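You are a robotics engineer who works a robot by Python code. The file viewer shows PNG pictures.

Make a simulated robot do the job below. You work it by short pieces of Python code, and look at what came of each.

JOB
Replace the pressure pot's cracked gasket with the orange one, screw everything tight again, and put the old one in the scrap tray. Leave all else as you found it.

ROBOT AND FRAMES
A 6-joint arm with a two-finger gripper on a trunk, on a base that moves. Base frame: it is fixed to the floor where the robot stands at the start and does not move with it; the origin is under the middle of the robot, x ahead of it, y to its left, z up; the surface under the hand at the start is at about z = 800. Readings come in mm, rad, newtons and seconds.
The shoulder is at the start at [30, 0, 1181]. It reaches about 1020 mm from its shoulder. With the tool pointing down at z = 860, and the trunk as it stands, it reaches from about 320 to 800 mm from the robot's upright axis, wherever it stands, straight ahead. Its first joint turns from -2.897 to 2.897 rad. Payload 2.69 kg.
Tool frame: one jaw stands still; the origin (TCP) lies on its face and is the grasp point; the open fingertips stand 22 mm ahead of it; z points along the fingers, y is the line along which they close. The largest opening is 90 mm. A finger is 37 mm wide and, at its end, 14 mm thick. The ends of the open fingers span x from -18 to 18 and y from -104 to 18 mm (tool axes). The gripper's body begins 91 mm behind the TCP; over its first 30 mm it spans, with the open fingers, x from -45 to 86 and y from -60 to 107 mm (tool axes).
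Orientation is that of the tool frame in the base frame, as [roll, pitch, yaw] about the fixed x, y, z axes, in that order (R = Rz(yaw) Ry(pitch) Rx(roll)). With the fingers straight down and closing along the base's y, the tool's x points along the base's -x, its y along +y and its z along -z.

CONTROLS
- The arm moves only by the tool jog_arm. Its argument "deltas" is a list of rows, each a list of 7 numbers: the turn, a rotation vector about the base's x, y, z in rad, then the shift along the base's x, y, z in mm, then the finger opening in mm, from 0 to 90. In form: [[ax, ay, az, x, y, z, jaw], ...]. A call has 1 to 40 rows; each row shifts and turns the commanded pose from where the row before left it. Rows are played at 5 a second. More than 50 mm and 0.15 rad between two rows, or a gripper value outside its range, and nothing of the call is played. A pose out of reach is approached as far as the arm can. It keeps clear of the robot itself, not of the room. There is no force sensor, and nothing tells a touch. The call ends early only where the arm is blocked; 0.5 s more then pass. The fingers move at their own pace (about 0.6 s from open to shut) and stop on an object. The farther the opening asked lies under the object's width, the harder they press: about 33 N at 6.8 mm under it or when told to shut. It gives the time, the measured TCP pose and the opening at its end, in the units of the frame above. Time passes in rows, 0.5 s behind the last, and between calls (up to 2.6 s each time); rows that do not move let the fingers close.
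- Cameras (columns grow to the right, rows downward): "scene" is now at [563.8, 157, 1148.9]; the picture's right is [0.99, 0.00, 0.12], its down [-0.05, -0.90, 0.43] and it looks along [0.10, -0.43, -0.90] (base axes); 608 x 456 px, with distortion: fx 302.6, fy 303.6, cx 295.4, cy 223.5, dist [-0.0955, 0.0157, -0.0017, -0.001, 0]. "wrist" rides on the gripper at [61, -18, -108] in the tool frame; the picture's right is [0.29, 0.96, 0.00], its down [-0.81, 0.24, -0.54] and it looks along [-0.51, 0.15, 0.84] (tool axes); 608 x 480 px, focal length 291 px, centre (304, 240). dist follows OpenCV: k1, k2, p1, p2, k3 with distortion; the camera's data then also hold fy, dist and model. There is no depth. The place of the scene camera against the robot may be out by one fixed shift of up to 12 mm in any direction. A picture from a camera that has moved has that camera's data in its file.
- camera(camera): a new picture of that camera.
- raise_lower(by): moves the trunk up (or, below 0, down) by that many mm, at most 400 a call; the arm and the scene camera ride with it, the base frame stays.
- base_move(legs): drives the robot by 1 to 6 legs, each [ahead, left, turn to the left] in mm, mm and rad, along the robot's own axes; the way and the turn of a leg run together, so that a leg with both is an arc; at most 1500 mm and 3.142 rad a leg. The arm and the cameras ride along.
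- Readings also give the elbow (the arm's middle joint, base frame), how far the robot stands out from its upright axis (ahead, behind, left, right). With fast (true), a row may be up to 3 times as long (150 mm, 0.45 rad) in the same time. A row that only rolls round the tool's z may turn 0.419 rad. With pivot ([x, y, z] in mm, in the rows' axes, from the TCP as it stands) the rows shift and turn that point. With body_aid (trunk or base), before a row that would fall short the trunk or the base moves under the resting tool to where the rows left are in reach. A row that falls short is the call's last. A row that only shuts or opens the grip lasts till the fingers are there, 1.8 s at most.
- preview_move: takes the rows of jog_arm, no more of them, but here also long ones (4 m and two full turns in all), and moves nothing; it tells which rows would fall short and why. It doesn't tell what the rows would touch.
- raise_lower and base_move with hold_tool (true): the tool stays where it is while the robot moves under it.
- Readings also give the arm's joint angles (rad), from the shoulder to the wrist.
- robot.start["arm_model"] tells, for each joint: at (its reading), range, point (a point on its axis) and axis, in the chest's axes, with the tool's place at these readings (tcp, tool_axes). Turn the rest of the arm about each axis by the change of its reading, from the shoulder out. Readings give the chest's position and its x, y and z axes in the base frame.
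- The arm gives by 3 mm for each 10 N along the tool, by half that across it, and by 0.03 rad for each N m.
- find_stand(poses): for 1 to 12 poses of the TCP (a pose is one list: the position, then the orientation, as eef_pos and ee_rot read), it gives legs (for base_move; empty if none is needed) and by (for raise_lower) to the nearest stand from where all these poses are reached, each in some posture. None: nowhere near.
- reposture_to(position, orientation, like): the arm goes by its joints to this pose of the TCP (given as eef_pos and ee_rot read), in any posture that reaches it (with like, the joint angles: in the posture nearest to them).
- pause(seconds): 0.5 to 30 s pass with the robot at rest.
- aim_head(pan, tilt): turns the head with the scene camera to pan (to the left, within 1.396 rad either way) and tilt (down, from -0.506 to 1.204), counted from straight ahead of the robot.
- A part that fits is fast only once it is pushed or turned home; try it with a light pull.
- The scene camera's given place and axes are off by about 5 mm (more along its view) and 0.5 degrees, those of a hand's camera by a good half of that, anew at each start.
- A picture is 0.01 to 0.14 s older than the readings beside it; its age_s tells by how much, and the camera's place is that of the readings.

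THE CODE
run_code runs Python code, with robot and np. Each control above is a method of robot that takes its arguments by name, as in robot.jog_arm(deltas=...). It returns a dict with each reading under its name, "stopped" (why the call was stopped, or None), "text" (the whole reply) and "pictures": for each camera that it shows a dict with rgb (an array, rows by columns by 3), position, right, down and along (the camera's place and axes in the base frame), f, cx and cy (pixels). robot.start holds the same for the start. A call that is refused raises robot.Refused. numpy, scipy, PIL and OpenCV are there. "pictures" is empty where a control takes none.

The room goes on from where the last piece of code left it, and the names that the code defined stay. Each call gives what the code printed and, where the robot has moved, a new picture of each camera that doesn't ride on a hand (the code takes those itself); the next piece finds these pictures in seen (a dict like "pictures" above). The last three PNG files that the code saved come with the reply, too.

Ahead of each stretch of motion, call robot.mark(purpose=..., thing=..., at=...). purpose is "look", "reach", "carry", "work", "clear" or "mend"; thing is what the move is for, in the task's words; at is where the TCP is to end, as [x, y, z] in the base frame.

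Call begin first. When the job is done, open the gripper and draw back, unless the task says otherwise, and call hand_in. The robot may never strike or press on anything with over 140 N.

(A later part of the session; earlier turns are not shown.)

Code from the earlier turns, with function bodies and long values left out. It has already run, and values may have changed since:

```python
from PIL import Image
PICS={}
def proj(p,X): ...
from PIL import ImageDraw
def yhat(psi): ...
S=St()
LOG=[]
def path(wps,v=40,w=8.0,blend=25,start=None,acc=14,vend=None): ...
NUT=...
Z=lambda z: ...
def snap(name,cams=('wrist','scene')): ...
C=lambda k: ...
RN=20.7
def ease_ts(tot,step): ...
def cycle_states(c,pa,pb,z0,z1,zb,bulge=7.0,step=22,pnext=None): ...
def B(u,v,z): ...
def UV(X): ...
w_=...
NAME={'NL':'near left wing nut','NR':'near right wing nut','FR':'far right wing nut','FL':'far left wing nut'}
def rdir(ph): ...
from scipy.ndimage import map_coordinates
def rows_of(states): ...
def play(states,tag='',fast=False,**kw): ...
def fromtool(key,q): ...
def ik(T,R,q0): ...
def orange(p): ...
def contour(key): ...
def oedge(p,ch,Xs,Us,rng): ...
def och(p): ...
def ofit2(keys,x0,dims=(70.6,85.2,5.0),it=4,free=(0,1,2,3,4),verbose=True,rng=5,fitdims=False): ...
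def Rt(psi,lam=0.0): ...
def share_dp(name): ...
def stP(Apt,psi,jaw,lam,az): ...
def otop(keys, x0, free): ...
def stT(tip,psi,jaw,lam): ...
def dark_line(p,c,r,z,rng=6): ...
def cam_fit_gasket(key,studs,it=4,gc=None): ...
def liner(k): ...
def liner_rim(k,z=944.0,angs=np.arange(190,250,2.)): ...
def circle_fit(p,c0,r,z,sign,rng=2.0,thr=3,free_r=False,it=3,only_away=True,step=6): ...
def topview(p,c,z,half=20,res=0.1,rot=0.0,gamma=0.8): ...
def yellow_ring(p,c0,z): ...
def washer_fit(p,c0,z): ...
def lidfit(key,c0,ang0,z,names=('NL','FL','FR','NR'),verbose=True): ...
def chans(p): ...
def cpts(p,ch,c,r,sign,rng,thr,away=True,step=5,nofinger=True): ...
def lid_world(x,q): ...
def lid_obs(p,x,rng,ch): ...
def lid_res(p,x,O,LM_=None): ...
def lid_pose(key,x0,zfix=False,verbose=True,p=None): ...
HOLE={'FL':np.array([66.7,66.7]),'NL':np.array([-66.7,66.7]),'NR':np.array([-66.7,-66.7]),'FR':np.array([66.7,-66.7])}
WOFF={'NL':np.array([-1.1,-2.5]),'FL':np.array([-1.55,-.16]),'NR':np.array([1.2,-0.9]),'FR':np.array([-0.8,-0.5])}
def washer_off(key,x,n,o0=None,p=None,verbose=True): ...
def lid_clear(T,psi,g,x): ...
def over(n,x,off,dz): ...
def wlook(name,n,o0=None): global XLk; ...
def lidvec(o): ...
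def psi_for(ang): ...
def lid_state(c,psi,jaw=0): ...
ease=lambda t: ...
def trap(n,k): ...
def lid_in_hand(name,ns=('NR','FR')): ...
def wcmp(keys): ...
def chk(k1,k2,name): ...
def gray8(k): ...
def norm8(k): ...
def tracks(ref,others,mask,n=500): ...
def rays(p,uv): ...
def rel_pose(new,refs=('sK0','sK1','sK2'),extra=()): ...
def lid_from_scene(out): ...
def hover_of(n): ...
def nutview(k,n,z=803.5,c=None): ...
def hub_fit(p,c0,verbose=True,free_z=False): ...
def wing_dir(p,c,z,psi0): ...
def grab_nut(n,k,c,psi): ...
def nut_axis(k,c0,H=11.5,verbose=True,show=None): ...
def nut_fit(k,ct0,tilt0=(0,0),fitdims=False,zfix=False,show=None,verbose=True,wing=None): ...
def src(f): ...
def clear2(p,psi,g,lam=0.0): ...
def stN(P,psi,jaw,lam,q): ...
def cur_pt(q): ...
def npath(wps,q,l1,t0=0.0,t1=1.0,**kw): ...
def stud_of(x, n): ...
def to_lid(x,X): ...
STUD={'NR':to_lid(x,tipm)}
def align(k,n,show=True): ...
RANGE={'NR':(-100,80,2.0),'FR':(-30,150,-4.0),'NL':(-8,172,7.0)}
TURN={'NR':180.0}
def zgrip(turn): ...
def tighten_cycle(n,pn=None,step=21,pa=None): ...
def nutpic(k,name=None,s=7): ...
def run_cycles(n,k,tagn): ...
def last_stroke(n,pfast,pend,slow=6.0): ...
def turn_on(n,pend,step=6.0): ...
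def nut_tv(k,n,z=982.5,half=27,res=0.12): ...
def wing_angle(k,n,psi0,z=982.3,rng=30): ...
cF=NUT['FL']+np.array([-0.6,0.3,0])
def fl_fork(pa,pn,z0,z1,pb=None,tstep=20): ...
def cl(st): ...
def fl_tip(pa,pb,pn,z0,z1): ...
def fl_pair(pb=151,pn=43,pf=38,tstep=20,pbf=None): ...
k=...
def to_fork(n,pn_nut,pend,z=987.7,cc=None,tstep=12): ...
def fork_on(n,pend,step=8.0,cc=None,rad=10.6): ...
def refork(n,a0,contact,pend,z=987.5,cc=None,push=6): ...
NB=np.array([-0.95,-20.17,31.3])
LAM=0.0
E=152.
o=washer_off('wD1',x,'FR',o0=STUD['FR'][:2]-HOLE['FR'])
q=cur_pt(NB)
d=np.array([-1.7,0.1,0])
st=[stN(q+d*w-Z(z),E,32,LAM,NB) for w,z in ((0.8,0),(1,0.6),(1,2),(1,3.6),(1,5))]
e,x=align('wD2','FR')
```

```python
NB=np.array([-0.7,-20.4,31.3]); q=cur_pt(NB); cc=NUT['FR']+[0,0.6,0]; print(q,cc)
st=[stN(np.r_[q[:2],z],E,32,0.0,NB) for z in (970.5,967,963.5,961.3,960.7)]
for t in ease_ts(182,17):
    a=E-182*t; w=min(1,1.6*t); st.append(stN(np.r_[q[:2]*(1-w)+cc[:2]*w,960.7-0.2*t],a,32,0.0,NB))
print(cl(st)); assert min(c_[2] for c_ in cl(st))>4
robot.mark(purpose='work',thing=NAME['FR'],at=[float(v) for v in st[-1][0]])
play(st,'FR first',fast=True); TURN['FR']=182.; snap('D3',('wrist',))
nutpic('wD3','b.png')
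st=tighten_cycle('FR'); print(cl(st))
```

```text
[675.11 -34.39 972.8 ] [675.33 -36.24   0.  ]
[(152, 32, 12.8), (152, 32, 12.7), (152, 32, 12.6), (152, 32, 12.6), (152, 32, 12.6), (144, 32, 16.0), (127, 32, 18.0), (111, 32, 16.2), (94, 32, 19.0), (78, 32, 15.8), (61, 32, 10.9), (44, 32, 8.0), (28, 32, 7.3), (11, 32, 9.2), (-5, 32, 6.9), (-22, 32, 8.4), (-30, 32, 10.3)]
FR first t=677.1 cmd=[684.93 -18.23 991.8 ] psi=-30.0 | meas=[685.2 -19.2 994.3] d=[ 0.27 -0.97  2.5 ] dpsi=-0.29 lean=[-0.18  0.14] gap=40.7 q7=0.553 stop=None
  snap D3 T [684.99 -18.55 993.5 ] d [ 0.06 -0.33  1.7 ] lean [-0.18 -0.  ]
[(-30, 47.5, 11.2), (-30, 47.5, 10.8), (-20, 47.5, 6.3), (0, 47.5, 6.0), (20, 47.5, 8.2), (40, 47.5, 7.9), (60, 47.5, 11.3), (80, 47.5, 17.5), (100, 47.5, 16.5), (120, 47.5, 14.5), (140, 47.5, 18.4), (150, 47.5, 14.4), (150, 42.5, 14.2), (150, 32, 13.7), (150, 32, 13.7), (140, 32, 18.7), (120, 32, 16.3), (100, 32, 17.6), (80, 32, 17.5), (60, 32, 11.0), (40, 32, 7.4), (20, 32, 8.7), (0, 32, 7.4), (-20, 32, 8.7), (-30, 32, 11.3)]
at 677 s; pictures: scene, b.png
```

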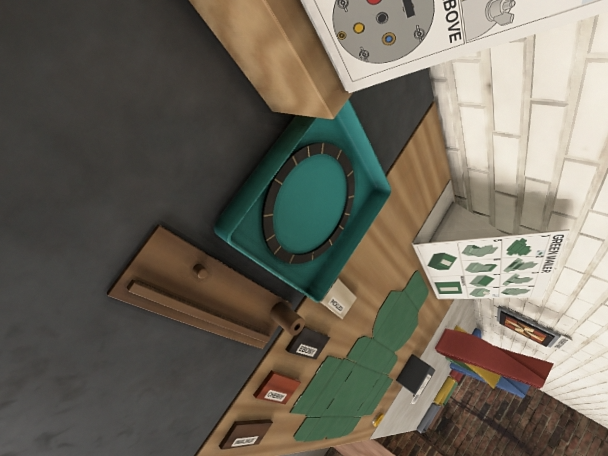

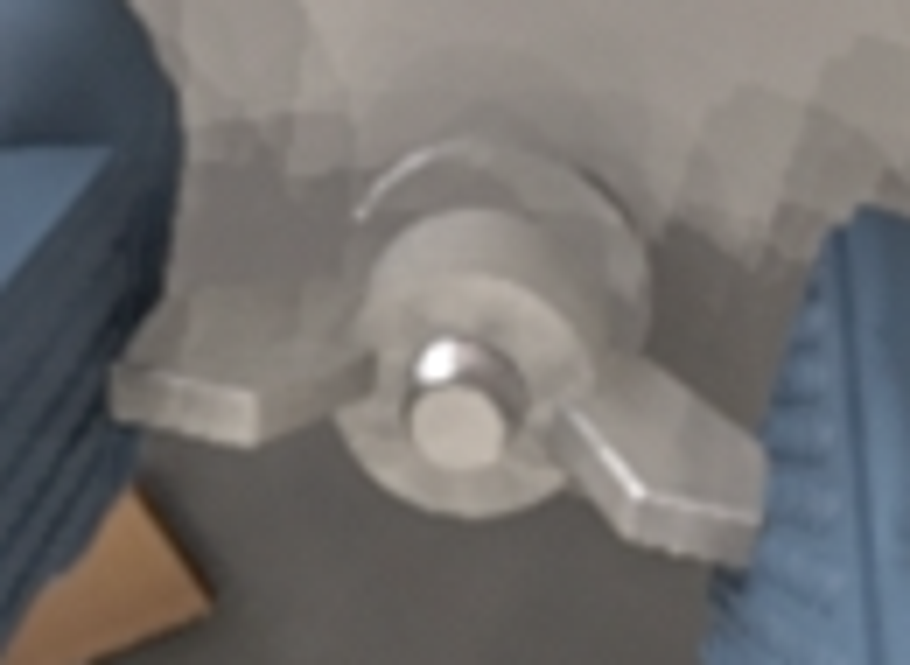

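```python
robot.mark(purpose='work',thing=NAME['FR'],at=[float(v) for v in NUT['FR']+yhat(-30)*RN+Z(988)])
run_cycles('FR',6,'tFR')
```

```text
FR 362 t=683.1 cmd=[685.68 -18.92 991.14] psi=-30.0 | meas=[683.6 -18.2 994.4] d=[-2.08  0.72  3.26] dpsi=-0.51 lean=[-0.49  0.18] gap=40.7 q7=0.557 stop=None
  snap tFR362 T [683.14 -17.52 994.06] d [-2.54  1.4   2.92] lean [-0.56  0.13]
FR 542 t=689.3 cmd=[685.68 -18.92 990.52] psi=-30.0 | meas=[684.  -18.4 994.5] d=[-1.68  0.52  3.98] dpsi=-0.80 lean=[-0.37  0.05] gap=40.5 q7=0.564 stop=None
  snap tFR542 T [683.54 -18.67 994.06] d [-2.14  0.25  3.54] lean [-0.46 -0.19]
FR 722 t=695.3 cmd=[685.68 -18.92 989.89] psi=-30.0 | meas=[684.6 -18.  993. ] d=[-1.08  0.92  3.11] dpsi=-0.46 lean=[-0.25 -0.09] gap=39.7 q7=0.562 stop=None
  snap tFR722 T [683.57 -18.52 992.23] d [-2.12  0.4   2.34] lean [-0.29 -0.14]
CHECK
at 695 s; pictures: scene, a.png
```

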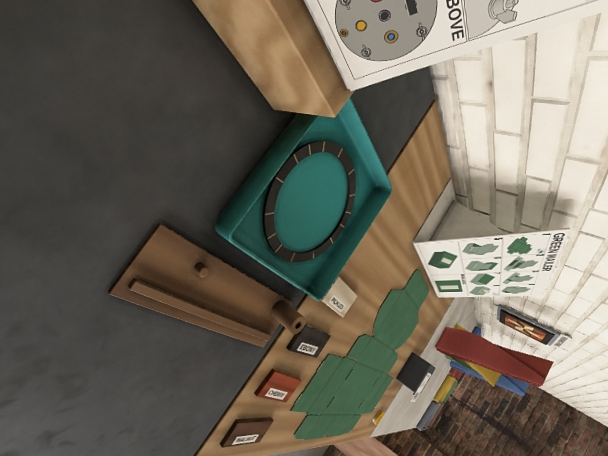

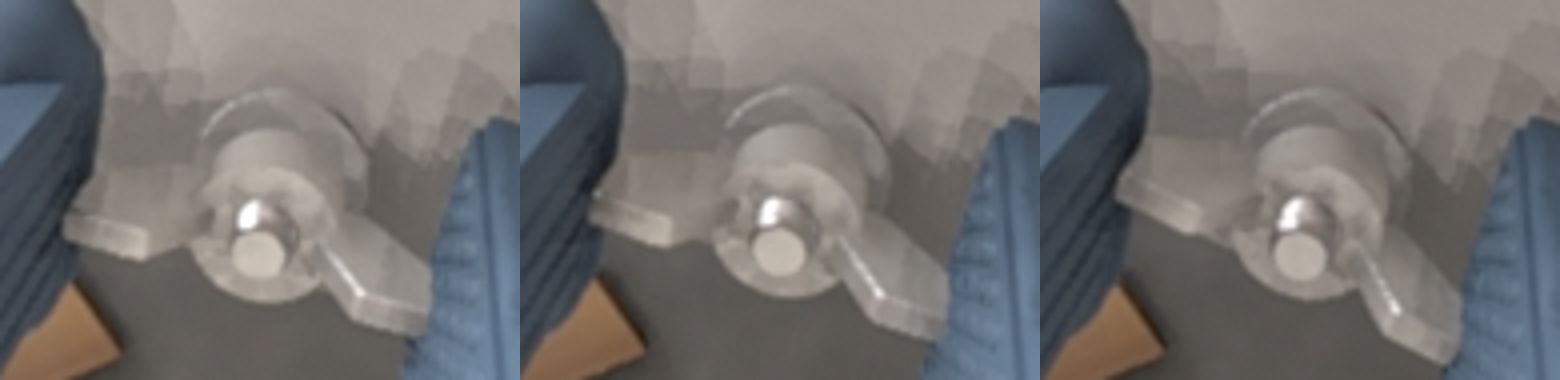

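```python
NUT0={k:v.copy() for k,v in NUT.items()}
ccF=NUT['FR']+[-0.4,1.3,0]
def cyc(n,cc,pb,pn,step=21):
    lo,hi,bu=RANGE[n]; z0=zgrip(TURN[n])-0.5; z1=zgrip(TURN[n]+pb-pn)-0.5
    st=[(s[0],s[1],s[2],0.0) for s in cycle_states(cc,S.psi,pb,z0,z1,-0.3,bulge=bu,step=step,pnext=pn)]
    d0=S.p-(cc+yhat(S.psi)*RN+Z(z0))
    for i,w in enumerate((1,0.8,0.5,0.2)): st[i]=(st[i][0]+d0*w,)+st[i][1:]
    return st
Image.fromarray(nut_tv('wtFR722','FR',z=984.5)).save('b.png')
TURN['FR']=735.
st=cyc('FR',ccF,138,-30); print(cl(st))
r=play(st,'FR 903',fast=True); TURN['FR']=902.; snap('tFR902',('wrist',)); nutpic('wtFR902','a.png')
```

```text
[(-30, 47.5, 11.2), (-30, 47.5, 10.6), (-20, 47.5, 5.6), (2, 47.5, 3.9), (22, 47.5, 5.8), (44, 47.5, 5.9), (64, 47.5, 10.7), (86, 47.5, 18.2), (106, 47.5, 14.4), (128, 47.5, 15.2), (138, 47.5, 18.1), (138, 42.5, 18.1), (138, 32, 18.2), (138, 32, 18.2), (128, 32, 17.2), (106, 32, 15.9), (86, 32, 18.4), (64, 32, 10.3), (44, 32, 5.5), (22, 32, 6.4), (2, 32, 5.3), (-20, 32, 6.4), (-30, 32, 10.1)]
FR 903 t=700.7 cmd=[685.28 -17.62 989.06] psi=-30.0 | meas=[685.6 -18.5 991.3] d=[ 0.32 -0.88  2.24] dpsi=-0.11 lean=[-0.3  -0.06] gap=41.1 q7=0.559 stop=None
  snap tFR902 T [684.72 -17.96 991.84] d [-0.56 -0.35  2.78] lean [-0.46 -0.15]
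at 701 s; pictures: scene, b.png, a.png
```

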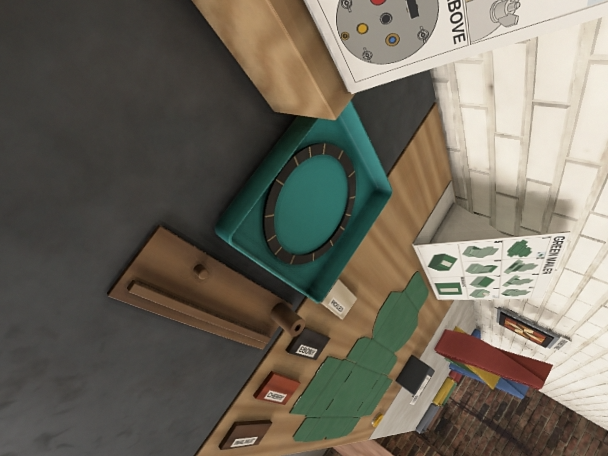

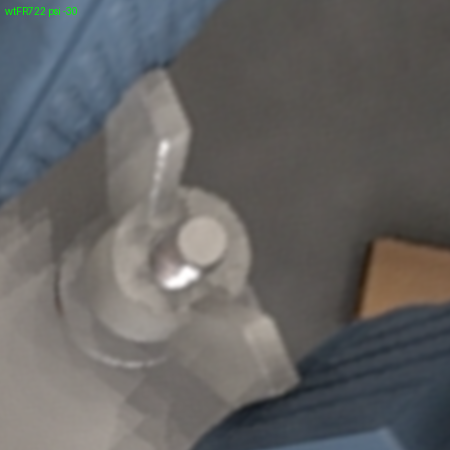

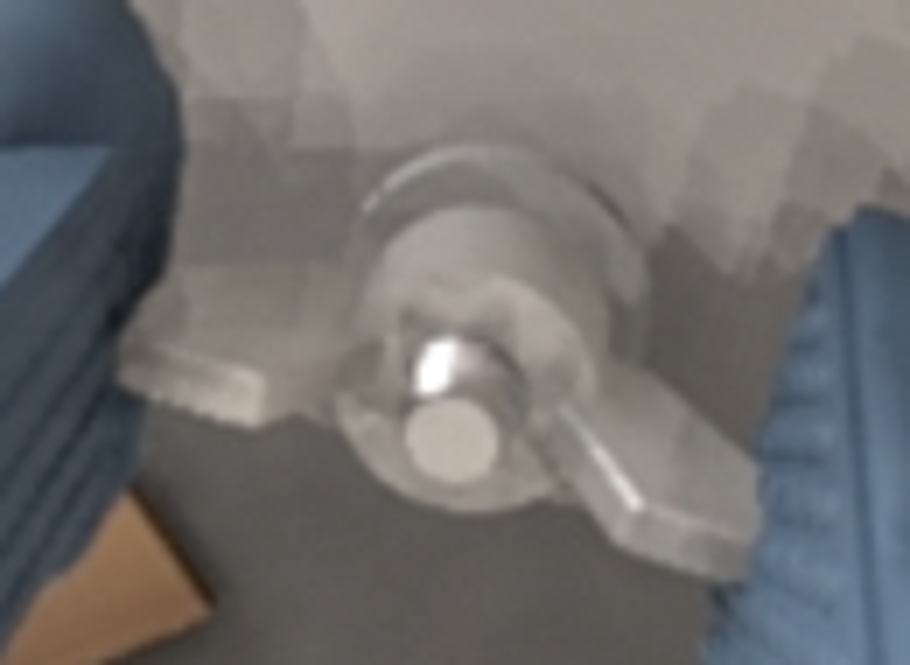

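```python
ccF=NUT['FR']+[-0.4,0.7,0]; TURN['FR']=905.; ims=[]
for pb,pn in ((147,-30),(148,-30),(148,80)):
    st=cyc('FR',ccF,pb,pn); assert min(c_[2] for c_ in cl(st))>4
    r=play(st,'FR',fast=True); TURN['FR']+=pb-pn+1; k='tFR%d'%TURN['FR']; snap(k,('wrist',)); ims.append(np.array(nutpic('w'+k,s=4)))
    if r['stopped'] or not (39.9<r['finger_gap']<41.6) or abs(LOG[-1]['mpsi']-S.psi)>1.2: print('CHECK'); break
h_=min(i.shape[0] for i in ims); w_=min(i.shape[1] for i in ims)
Image.fromarray(np.hstack([i[:h_,:w_] for i in ims])).save('a.png'); Image.fromarray(nut_tv('w'+k,'FR')).save('b.png'); print(TURN)
```

```text
Traceback (most recent call last):
  File "code242", line 3, in <module>
    st=cyc('FR',ccF,pb,pn); assert min(c_[2] for c_ in cl(st))>4
                                   ^^^^^^^^^^^^^^^^^^^^^^^^^^^^^
AssertionError
at 701 s; pictures: none, as the robot has not moved
```

```python
print(cl(st))
RANGE['FR']=(-30,150,-5.5)
def cyc(n,cc,pb,pn,step=21):
    lo,hi,bu=RANGE[n]; z0=zgrip(TURN[n])-0.5; z1=zgrip(TURN[n]+pb-pn)-0.5
    st=[(s[0],s[1],s[2],0.0) for s in cycle_states(cc,S.psi,pb,z0,z1,-0.3,bulge=bu,step=step,pnext=pn)]
    d0=S.p-(cc+yhat(S.psi)*RN+Z(z0))
    for i,w in enumerate((1,0.7,0.3)): st[i]=(st[i][0]+d0*w,)+st[i][1:]
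    return st
ccF=NUT['FR']+[-0.3,0.3,0]
st=cyc('FR',ccF,147,-30); print(cl(st))
# margin of both pads to the wings during the open swing
for s in st[:13]:
    th=np.radians(s[1]+33); half=21*abs(np.cos(th))+2*abs(np.sin(th)); rad=(s[0]-ccF)[:2]@yhat(s[1])[:2]; print(round(s[1]),round(rad-half,1),round(s[2]+0.6-rad-half,1),end=' | ')
```

```text
[(-30, 47.5, 10.0), (-30, 47.5, 9.8), (-20, 47.5, 5.3), (0, 47.5, 3.4), (19, 47.5, 6.0), (39, 47.5, 5.5), (58, 47.5, 9.4), (78, 47.5, 16.0), (98, 47.5, 16.8), (118, 47.5, 13.6), (137, 47.5, 18.6), (147, 47.5, 14.6), (147, 42.5, 15.0), (147, 32, 15.4), (147, 32, 15.4), (137, 32, 19.0), (118, 32, 15.5), (98, 32, 17.8), (78, 32, 16.0), (58, 32, 8.9), (39, 32, 5.2), (19, 32, 6.8), (0, 32, 5.3), (-20, 32, 6.8), (-30, 32, 10.5)]
[(-30, 47.5, 10.0), (-30, 47.5, 10.0), (-20, 47.5, 5.8), (0, 47.5, 4.2), (19, 47.5, 7.1), (39, 47.5, 6.8), (58, 47.5, 10.7), (78, 47.5, 16.7), (98, 47.5, 17.8), (118, 47.5, 14.1), (137, 47.5, 18.9), (147, 47.5, 14.9), (147, 42.5, 15.4), (147, 32, 15.5), (147, 32, 15.5), (137, 32, 19.3), (118, 32, 15.6), (98, 32, 17.9), (78, 32, 16.4), (58, 32, 9.3), (39, 32, 5.6), (19, 32, 7.1), (0, 32, 5.7), (-20, 32, 7.2), (-30, 32, 10.9)]
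-30 0.7 5.2 | -30 2.7 3.3 | -20 3.4 2.9 | 0 4.1 6.4 | 19 6.6 12.6 | 39 11.0 20.2 | 58 16.2 26.8 | 78 9.8 19.4 | 98 5.5 12.1 | 118 3.3 6.2 | 137 2.9 3.1 | 147 1.7 4.4 | 147 -0.3 1.4 |
at 701 s; pictures: none, as the robot has not moved
```

```python
ims=[]
for pb,pn in ((147,-30),(148,-30),(148,80)):
    st=cyc('FR',ccF,pb,pn); assert min(c_[2] for c_ in cl(st))>3.9
    r=play(st,'FR',fast=True); TURN['FR']+=pb-pn+1; k='tFR%d'%TURN['FR']; snap(k,('wrist',)); ims.append(np.array(nutpic('w'+k,s=4)))
    if r['stopped'] or not (39.9<r['finger_gap']<41.6) or abs(LOG[-1]['mpsi']-S.psi)>1.2: print('CHECK'); break
h_=min(i.shape[0] for i in ims); w_=min(i.shape[1] for i in ims)
Image.fromarray(np.hstack([i[:h_,:w_] for i in ims])).save('a.png'); Image.fromarray(nut_tv('w'+k,'FR')).save('b.png'); print(TURN)
```

```text
FR t=706.7 cmd=[685.38 -18.62 988.44] psi=-30.0 | meas=[685.7 -18.6 991.5] d=[0.32 0.02 3.06] dpsi=-0.06 lean=[-0.31 -0.19] gap=40.3 q7=0.555 stop=None
  snap tFR1083 T [684.88 -18.01 992.16] d [-0.51  0.6   3.72] lean [-0.45 -0.2 ]
Traceback (most recent call last):
  File "code244", line 3, in <module>
    st=cyc('FR',ccF,pb,pn); assert min(c_[2] for c_ in cl(st))>3.9
                                   ^^^^^^^^^^^^^^^^^^^^^^^^^^^^^^^
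AssertionError
at 707 s; pictures: scene
```

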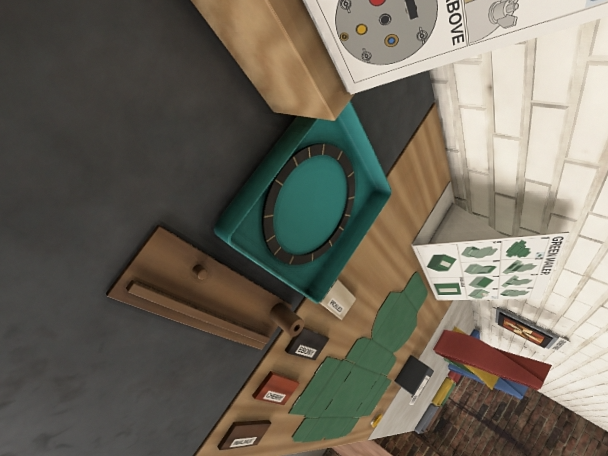

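```python
def cyc(n,cc,pb,pn,step=21):
    lo,hi,bu=RANGE[n]; z0=989.6; z1=989.2
    st=[(s[0],s[1],s[2],0.0) for s in cycle_states(cc,S.psi,pb,z0,z1,-0.3,bulge=bu,step=step,pnext=pn)]
    d0=S.p-(cc+yhat(S.psi)*RN+Z(z0))
    for i,w in enumerate((1,0.6,0.2)): st[i]=(st[i][0]+d0*w,)+st[i][1:]
    return st
print(cl(cyc('FR',ccF,148,-30))); nutpic('wtFR1083','a.png')
```

```text
[(-30, 47.5, 10.8), (-30, 47.5, 10.4), (-20, 47.5, 6.0), (0, 47.5, 4.4), (19, 47.5, 7.2), (39, 47.5, 7.0), (59, 47.5, 10.9), (79, 47.5, 16.9), (99, 47.5, 17.7), (118, 47.5, 14.2), (138, 47.5, 18.8), (148, 47.5, 14.6), (148, 42.5, 15.1), (148, 32, 14.8), (148, 32, 14.8), (138, 32, 19.0), (118, 32, 15.7), (99, 32, 17.8), (79, 32, 16.7), (59, 32, 9.5), (39, 32, 5.8), (19, 32, 7.3), (0, 32, 5.9), (-20, 32, 7.3), (-30, 32, 10.9)]
at 707 s; pictures: a.png
```

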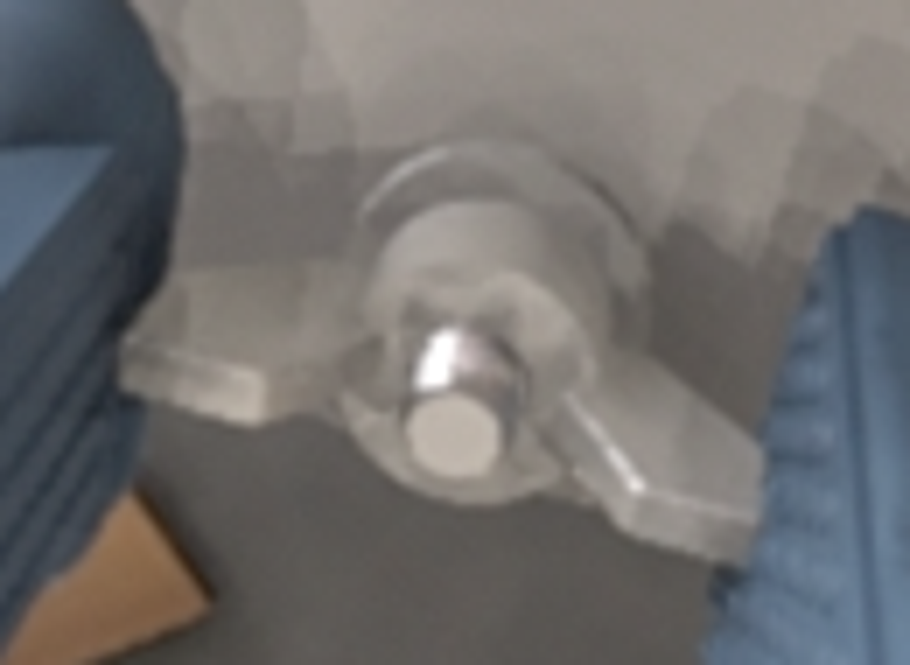

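```python
ims=[]
for pb,pn in ((148,-30),(148,78)):
    st=cyc('FR',ccF,pb,pn); assert min(c_[2] for c_ in cl(st))>3.9
    r=play(st,'FR',fast=True); TURN['FR']+=pb-pn+2; k='tFR%d'%TURN['FR']; snap(k,('wrist',)); ims.append(np.array(nutpic('w'+k,s=5)))
    if r['stopped'] or not (39.9<r['finger_gap']<41.6) or abs(LOG[-1]['mpsi']-S.psi)>1.2: print('CHECK'); break
h_=min(i.shape[0] for i in ims); w_=min(i.shape[1] for i in ims)
Image.fromarray(np.hstack([i[:h_,:w_] for i in ims])).save('a.png'); Image.fromarray(nut_tv('w'+k,'FR')).save('b.png'); print(TURN)
```

```text
FR t=712.7 cmd=[685.38 -18.62 988.9 ] psi=-30.0 | meas=[683.6 -17.7 991.9] d=[-1.78  0.92  3.  ] dpsi=-0.34 lean=[-0.29 -0.27] gap=40.3 q7=0.56 stop=None
  snap tFR1263 T [684.72 -18.98 992.06] d [-0.66 -0.36  3.16] lean [-0.38 -0.26]
FR t=717.7 cmd=[654.79 -32.24 988.9 ] psi=78.0 | meas=[654.5 -32.4 992.4] d=[-0.29 -0.16  3.5 ] dpsi=0.07 lean=[ 0.01 -0.12] gap=40.9 q7=-1.36 stop=None
  snap tFR1335 T [656.05 -32.69 991.81] d [ 1.26 -0.45  2.91] lean [ 0.06 -0.08]
{'NR': 1500.0, 'FL': 1230.0, 'NL': 1326.0, 'FR': 1335.0}
at 718 s; pictures: scene, a.png, b.png
```

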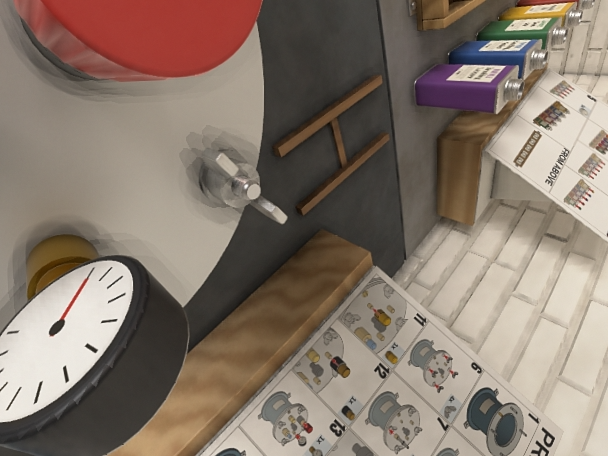

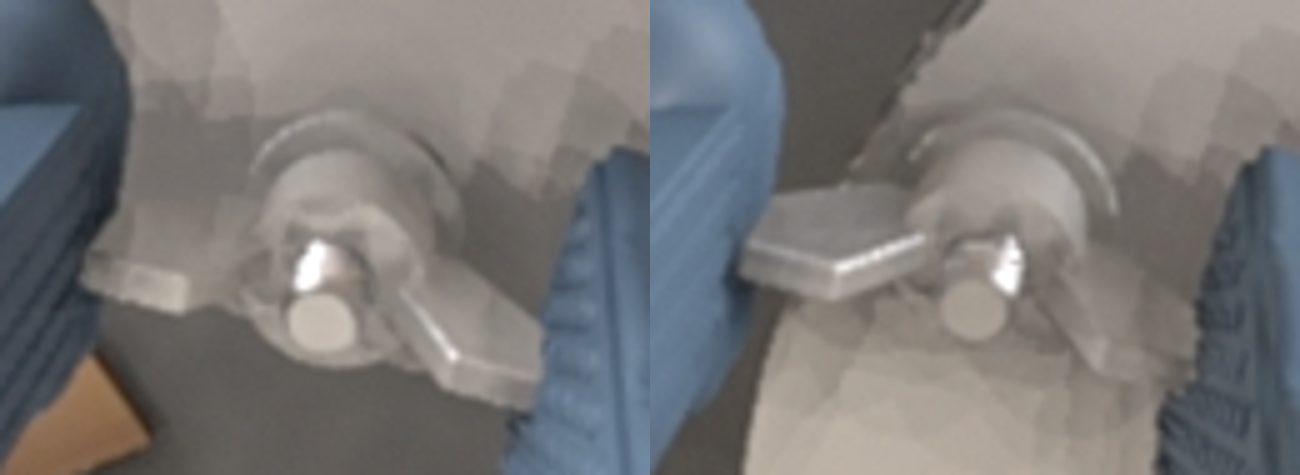

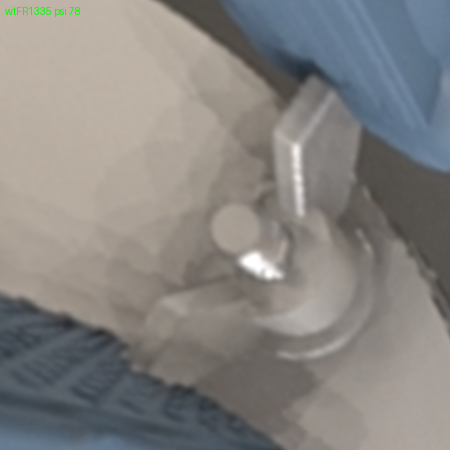

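```python
st=to_fork('FR',77,48,z=987.0,cc=ccF,tstep=14); print(cl(st)); assert min(c_[2] for c_ in cl(st))>5
robot.mark(purpose='work',thing=NAME['FR'],at=[float(v) for v in st[-1][0]])
play(st,'FR fork',fast=True); snap('D5',('wrist',))
Image.fromarray(nut_tv('wD5','FR')).save('a.png'); nutpic('wD5','b.png')
```

```text
[(78, 47.5, 16.2), (78, 47.5, 14.9), (87, 47.5, 15.1), (105, 47.5, 13.2), (122, 47.5, 17.0), (140, 47.5, 18.6), (149, 38, 13.4), (149, 27, 14.3), (149, 21, 13.2), (143, 21, 17.5), (130, 21, 22.3), (117, 21, 24.4), (105, 21, 26.3), (92, 21, 23.4), (80, 21, 19.5), (67, 21, 16.3), (54, 21, 14.3), (48, 21, 13.5)]
FR fork t=722.0 cmd=[667.16 -29.45 987.  ] psi=48.0 | meas=[666.9 -31.2 989.6] d=[-0.26 -1.75  2.6 ] dpsi=0.05 lean=[ 0.11 -0.1 ] gap=20.9 q7=-0.827 stop=None
  snap D5 T [666.11 -30.9  989.12] d [-1.04 -1.45  2.12] lean [ 0.17 -0.16]
at 722 s; pictures: scene, a.png, b.png
```

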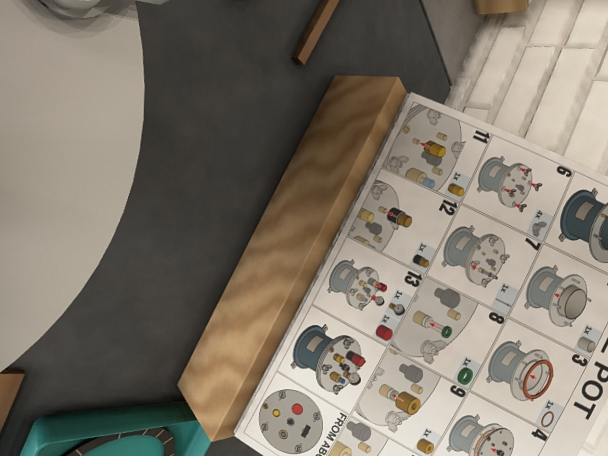

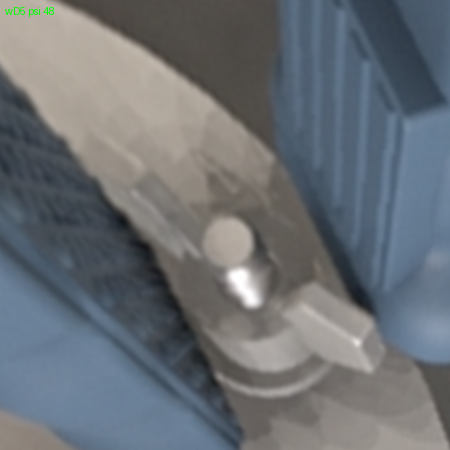

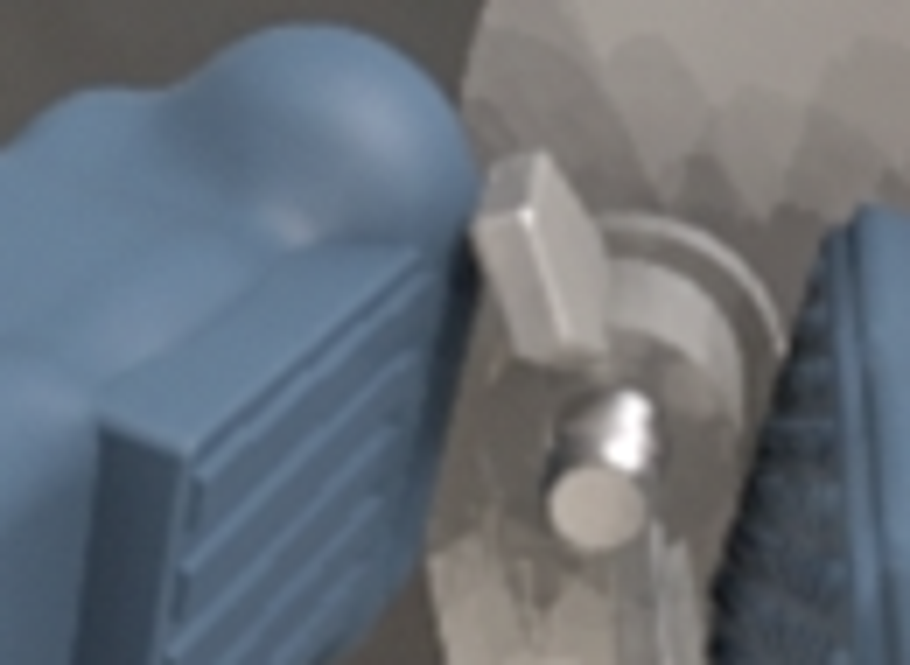

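```python
play(fork_on('FR',-2,8.4,cc=ccF),'FR fork'); snap('D6',('wrist',))
Image.fromarray(np.hstack([nut_tv('wD5','FR'),nut_tv('wD6','FR')])).save('a.png')
```

```text
FR fork t=724.1 cmd=[675.4  -25.95 987.  ] psi=-2.0 | meas=[673.4 -26.2 990. ] d=[-2.   -0.25  3.  ] dpsi=0.36 lean=[-0.34  0.22] gap=23.2 q7=0.037 stop=None
  snap D6 T [672.77 -25.44 989.37] d [-2.64  0.51  2.37] lean [-0.41  0.03]
at 724 s; pictures: scene, a.png
```

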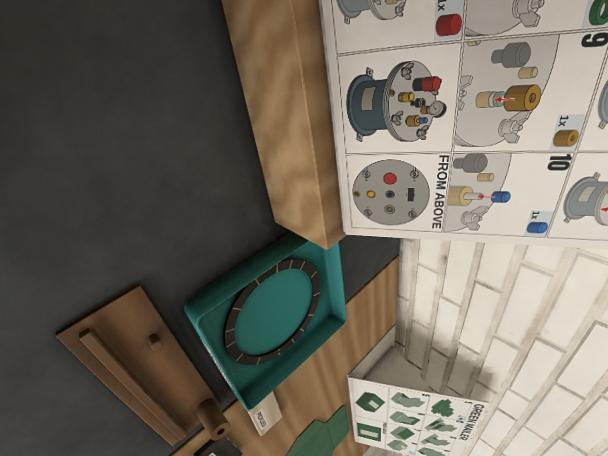

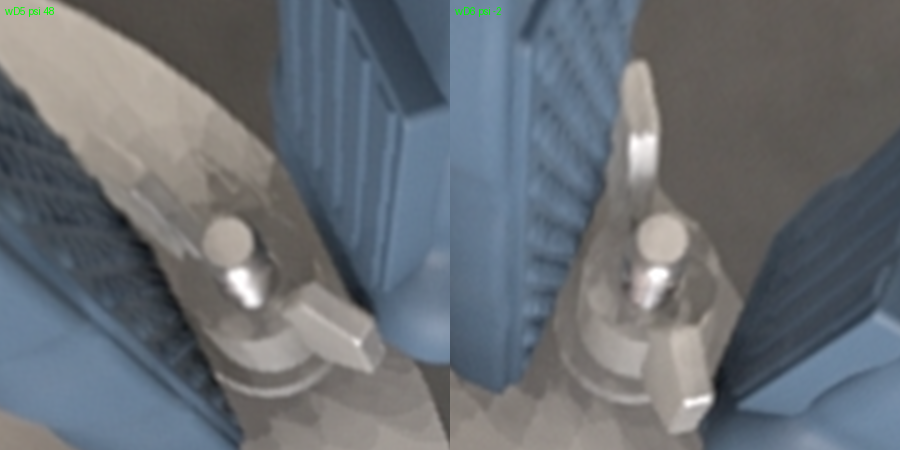

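```python
play(fork_on('FR',-31,6.5,cc=ccF,rad=11.0),'FR final'); snap('D7',('wrist',))
Image.fromarray(np.hstack([nut_tv('wD6','FR'),nut_tv('wD7','FR')])).save('a.png')
```

```text
FR final t=725.8 cmd=[680.7  -27.11 987.  ] psi=-31.0 | meas=[678.2 -23.5 990.8] d=[-2.5   3.61  3.8 ] dpsi=1.40 lean=[-0.48 -0.03] gap=26.8 q7=0.531 stop=None
  snap D7 T [677.56 -24.93 988.4 ] d [-3.14  2.19  1.4 ] lean [-0.41 -0.19]
at 726 s; pictures: scene, a.png
```

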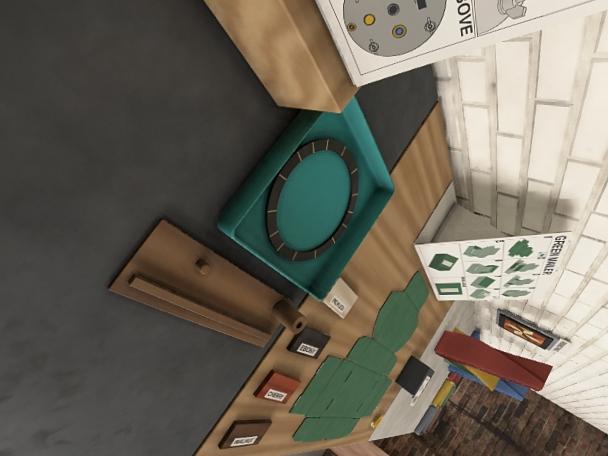

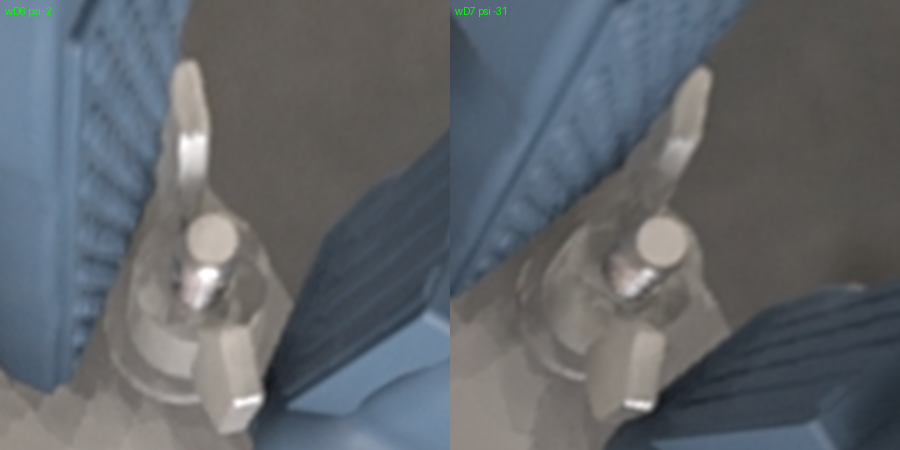

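```python
am=robot.start['arm_model']
print({k:(v if k!='joints' else None) for k,v in am.items()})
J=am['joints']
for j in J: print(j)
TA=np.array(am['tool_axes'],float); tcp=np.array(am['tcp'],float)
print('last axis point in tool (rows as axes)',TA@(np.array(J[-1]['point'])-tcp),' (cols)',TA.T@(np.array(J[-1]['point'])-tcp))
for l in LOG:
    if l['tag'] in ('FL last','FL relieve','FL part','FR final','NL final','NR fork3','down stud'): print(l['tag'],l['cmd'].round(1),l['psi'],(l['T']-l['cmd']).round(1),round(l['mpsi']-l['psi'],2),l['gap'],l['q'])
```

```text
{'at': [-0.17052, 0.43546, 0.0, 1.80345, -0.00052, 0.90076, 0.17087], 'range': [[-2.86234, 2.86234], [-1.46608, 2.05949], [0.0, 0.0], [0.03491, 2.56563], [-2.86234, 2.86234], [-2.00713, 2.00713], [-3.00197, 3.00197]], 'point': [[27.0, -0.4, -172.4], [26.5, -0.5, 0.8], [76.8, 8.2, 111.2], [229.4, 34.5, 352.4], [346.4, 54.6, 309.6], [543.8, 88.6, 152.5], [544.2, 88.7, 82.5]], 'axis': [[0.0029, 0.0004, -1.0], [-0.1698, 0.9855, -0.0001], [0.0, 0.0, 0.0], [-0.1698, 0.9855, -0.0001], [0.7754, 0.1335, -0.6171], [-0.1701, 0.9854, -0.0005], [0.0049, 0.0003, -1.0]], 'slides': [False, False, False, False, False, False, False], 'tcp': [545.0, 88.7, -85.5], 'tool_axes': [[-1.0, -0.0001, -0.0049], [-0.0001, 1.0, 0.0003], [0.0049, 0.0003, -1.0]]}
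Traceback (most recent call last):
  File "code250", line 3, in <module>
    J=am['joints']
      ~~^^^^^^^^^^
KeyError: 'joints'
at 726 s; pictures: none, as the robot has not moved
```

```python
c=ccF; cL=cF
st=[(c+yhat(-22)*12.5+Z(987.8),-22,33,0.0),(c+yhat(-12)*14.5+Z(993),-12,33,0.0)]
w=path([(c+yhat(0)*14.5+Z(1030),0,33,26),(c+yhat(30)*10+Z(1072),30,33,30),(cL+yhat(168)*15+Z(1072),168,33),(cL+yhat(182)*15+Z(1022),182,33,24),(cL+yhat(182)*15+Z(988),182,33,13)],v=40,w=18,blend=22,start=st[-1][:3],acc=14)
st+=[(s[0],s[1],s[2],0.0) for s in w]
n_app=len(st)
st+=[(cL+yhat(181)*12.5+Z(987.6),181,26,0.0),(cL+yhat(179)*11.2+Z(987.5),179,21,0.0)]+[(cL+yhat(a)*11.2+Z(987.5),a,21,0.0) for a in (175,170,165)]
for s in st: print(s[0].round(1),round(s[1],1),round(s[2],1),UV(s[0]).round(0),clear2(s[0],s[1],max(s[2],28)))
print(robot.preview_move(deltas=rows_of(st))['text'][:300])
```

```text
[679.7 -25.  987.8] -22 33 [ 73. -56. 988.] (12.5, 'gauge')
[678.  -22.4 993. ] -12 33 [ 72. -53. 993.] (12.4, 'gauge')
[ 677.1  -22.3 1004.8] -8.2 33.0 [  71.  -53. 1005.] (13.5, 'gauge')
[ 675.   -22.5 1028.5] 0.7 33.0 [  69.  -53. 1028.] (15.4, 'gauge')
[ 672.8  -24.6 1048.7] 13.4 33.0 [  66.  -54. 1049.] (26.3, 'gauge')
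[ 670.6  -26.2 1065.8] 26.7 33.0 [  64.  -55. 1066.] (36.1, 'gauge')
[ 667.9  -17.9 1072. ] 42.8 33.0 [  63.  -47. 1072.] (33.8, 'gauge')
[ 664.9   -4.5 1072. ] 60.1 33.0 [  62.  -33. 1072.] (28.0, 'gauge')
[ 662.    9. 1072.] 77.4 33.0 [  62.  -19. 1072.] (26.4, 'gauge')
[ 659.    22.5 1072. ] 94.6 33.0 [  62.   -5. 1072.] (26.6, 'gauge')
[ 656.1   36.  1072. ] 111.9 33.0 [  61.    8. 1072.] (26.4, 'gauge')
[ 653.1   49.5 1072. ] 129.2 33.0 [  61.   22. 1072.] (26.4, 'gauge')
[ 650.2   63.  1072. ] 146.5 33.0 [  61.   36. 1072.] (29.1, 'gauge')
[ 647.5   75.7 1070.2] 163.5 33.0 [  60.   49. 1070.] (33.8, 'gauge')
[ 648.3   79.5 1048.4] 174.6 33.0 [  62.   53. 1048.] (22.4, 'gauge')
[ 649.7   79.4 1026.5] 180.1 33.0 [  63.   52. 1027.] (16.3, 'gauge')
[ 650.2   79.4 1010.1] 181.9 33.0 [  64.   52. 1010.] (16.3, 'gauge')
[650.2  79.4 997.3] 182.0 33.0 [ 64.  52. 997.] (16.3, 'gauge')
[650.2  79.4 988. ] 182.0 33.0 [ 64.  52. 988.] (12.6, 'gauge')
[649.9  81.9 987.6] 181 26 [ 64.  55. 988.] (14.7, 'gauge')
[649.5  83.2 987.5] 179 21 [ 64.  56. 988.] (15.8, 'gauge')
[648.7  83.2 987.5] 175 21 [ 63.  56. 988.] (14.8, 'gauge')
[647.7  83.3 987.5] 170 21 [ 62.  57. 988.] (13.7, 'gauge')
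[646.8  83.5 987.5] 165 21 [ 61.  57. 988.] (13.4, 'gauge')
every row is in reach
at 726 s; pictures: scene
```

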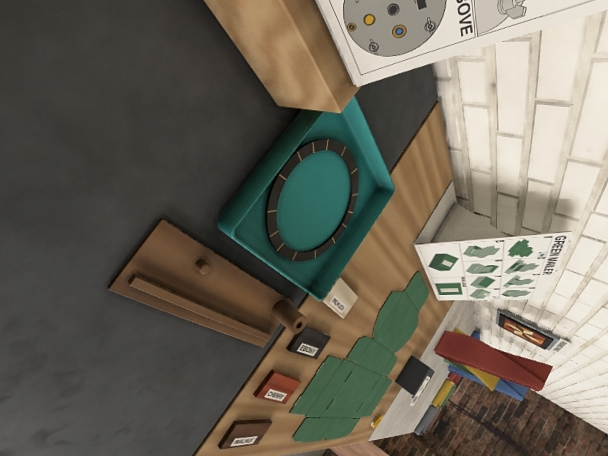

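```python
robot.mark(purpose='clear',thing=NAME['FR'],at=[float(v) for v in st[5][0]])
robot.mark(purpose='work',thing=NAME['FL'],at=[float(v) for v in st[-1][0]])
play(st,'FL check',fast=True); snap('E0',('wrist',))
Image.fromarray(np.hstack([nut_tv('wB6','FL'),nut_tv('wE0','FL')])).save('a.png'); nutpic('wE0','b.png')
```

```text
FL check t=730.9 cmd=[646.77  83.54 987.5 ] psi=165.0 | meas=[648.8  80.8 989.9] d=[ 2.03 -2.74  2.4 ] dpsi=1.94 lean=[0.36 0.01] gap=28.5 q7=-2.676 stop=None
  snap E0 T [648.4   80.15 990.09] d [ 1.63 -3.39  2.59] lean [0.19 0.03]
at 731 s; pictures: scene, a.png, b.png
```

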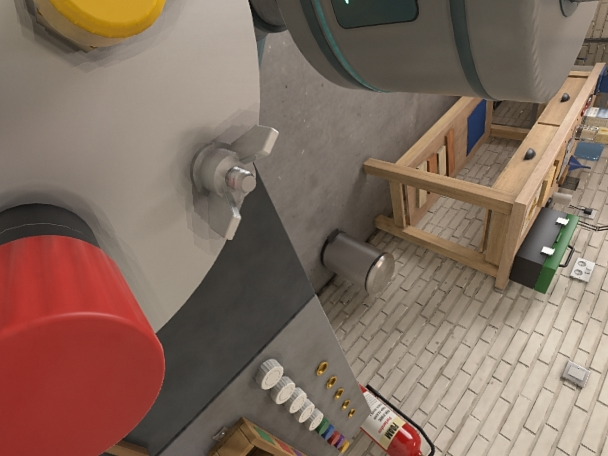

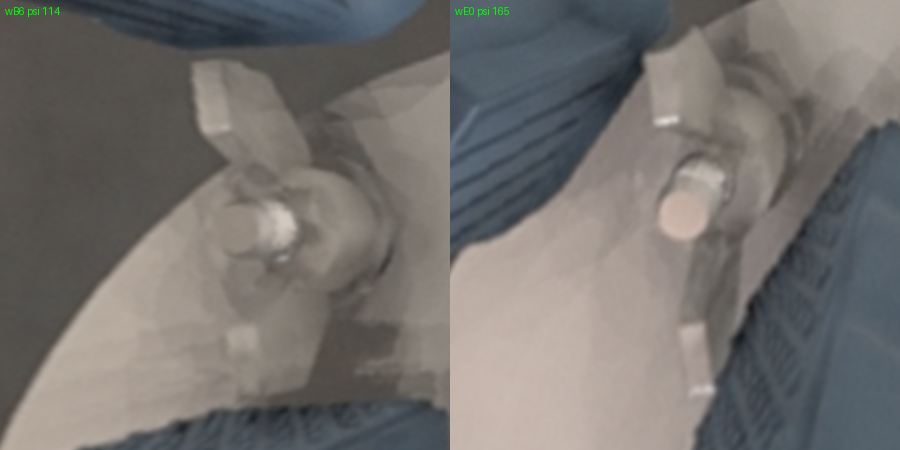

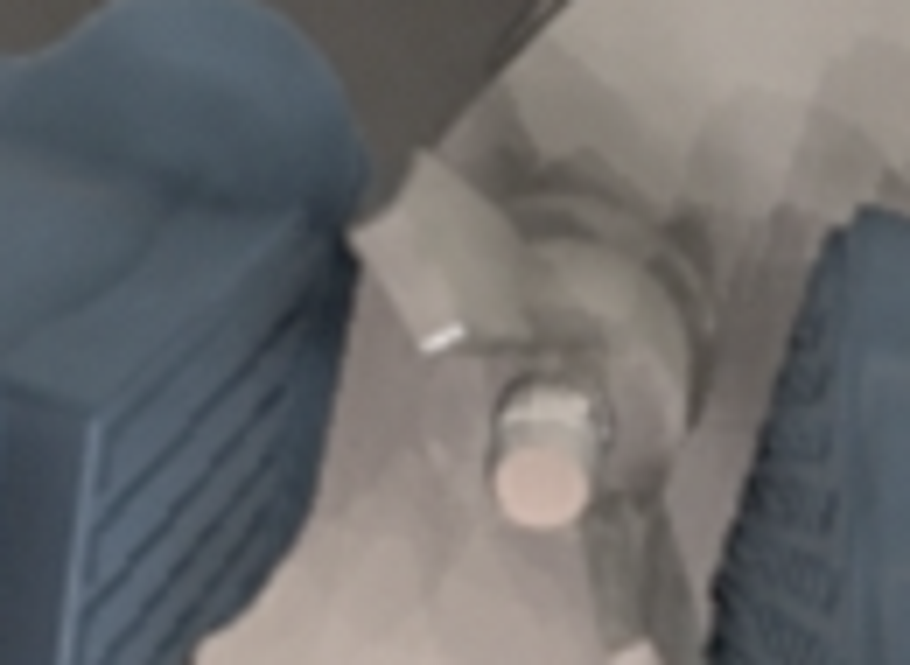

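```python
def axis_view(k,n,tipxy=None):
    p=C(k); g=chans(p)['gray']; U=np.array([rdir(a) for a in np.arange(0,360,10.)])
    # stud tip by a disc search
    best=(-1,)
    for dx in np.arange(-3,3.01,0.15):
        for dy in np.arange(-3,3.01,0.15):
            c=NUT[n]+[dx,dy,979.0]; a=proj(p,c+U*2.55); b=proj(p,c+U*3.45); a0=proj(p,c+U*1.2)
            va=map_coordinates(g,[a[:,1],a[:,0]],order=1); vb=map_coordinates(g,[b[:,1],b[:,0]],order=1); v0=map_coordinates(g,[a0[:,1],a0[:,0]],order=1)
            sc=np.minimum(np.abs(va-vb),25).mean()-2*np.abs(va-v0.mean()).mean()
            if sc>best[0] or len(best)==1: best=(sc,c)
    c=best[1]; d=p['position']-c; d[2]=0; d/=np.linalg.norm(d); t=np.array([-d[1],d[0],0])
    # unrolled view: vertical plane tangent to the hub on the camera's side
    zs=np.arange(984,948,-0.05); ts=np.arange(-9,9,0.05); T_,Z_=np.meshgrid(ts,zs)
    X=c*[1,1,0]+np.outer(np.sqrt(9.25**2-T_.ravel()**2),d)+np.outer(T_.ravel(),t)+np.outer(Z_.ravel(),[0,0,1]); uv=proj(p,X)
    im=np.stack([map_coordinates(p['rgb'][...,j].astype(float),[uv[:,1],uv[:,0]],order=3) for j in range(3)],-1).reshape(T_.shape+(3,))
    lo,hi=np.percentile(im,[1,97]); im=Image.fromarray(np.clip((im-lo)/(hi-lo)*255,0,255).astype(np.uint8)); dr=ImageDraw.Draw(im)
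    for z in range(950,984,2): y=(984-z)/0.05; dr.line([(0,y),(14,y)],fill=(0,255,0)); dr.line([(170,y),(190,y)],fill=(0,255,0)); dr.text((16,y-5),str(z),fill=(0,255,0))
    dr.text((100,4),k+' %.1f'%best[0],fill=(255,255,0)); return np.array(im)
Image.fromarray(np.hstack([axis_view(k,n) for k,n in (('wFLg','FL'),('wE0','FL'),('wB6','FL'),('wA12','NR'),('wA8','NR'))])).save('a.png')
Image.fromarray(np.hstack([axis_view(k,n) for k,n in (('w7','NL'),('wC8','NL'),('wD7','FR'),('wD6','FR'),('wtFR1083','FR'))])).save('b.png')
```

```text
at 731 s; pictures: a.png, b.png
```

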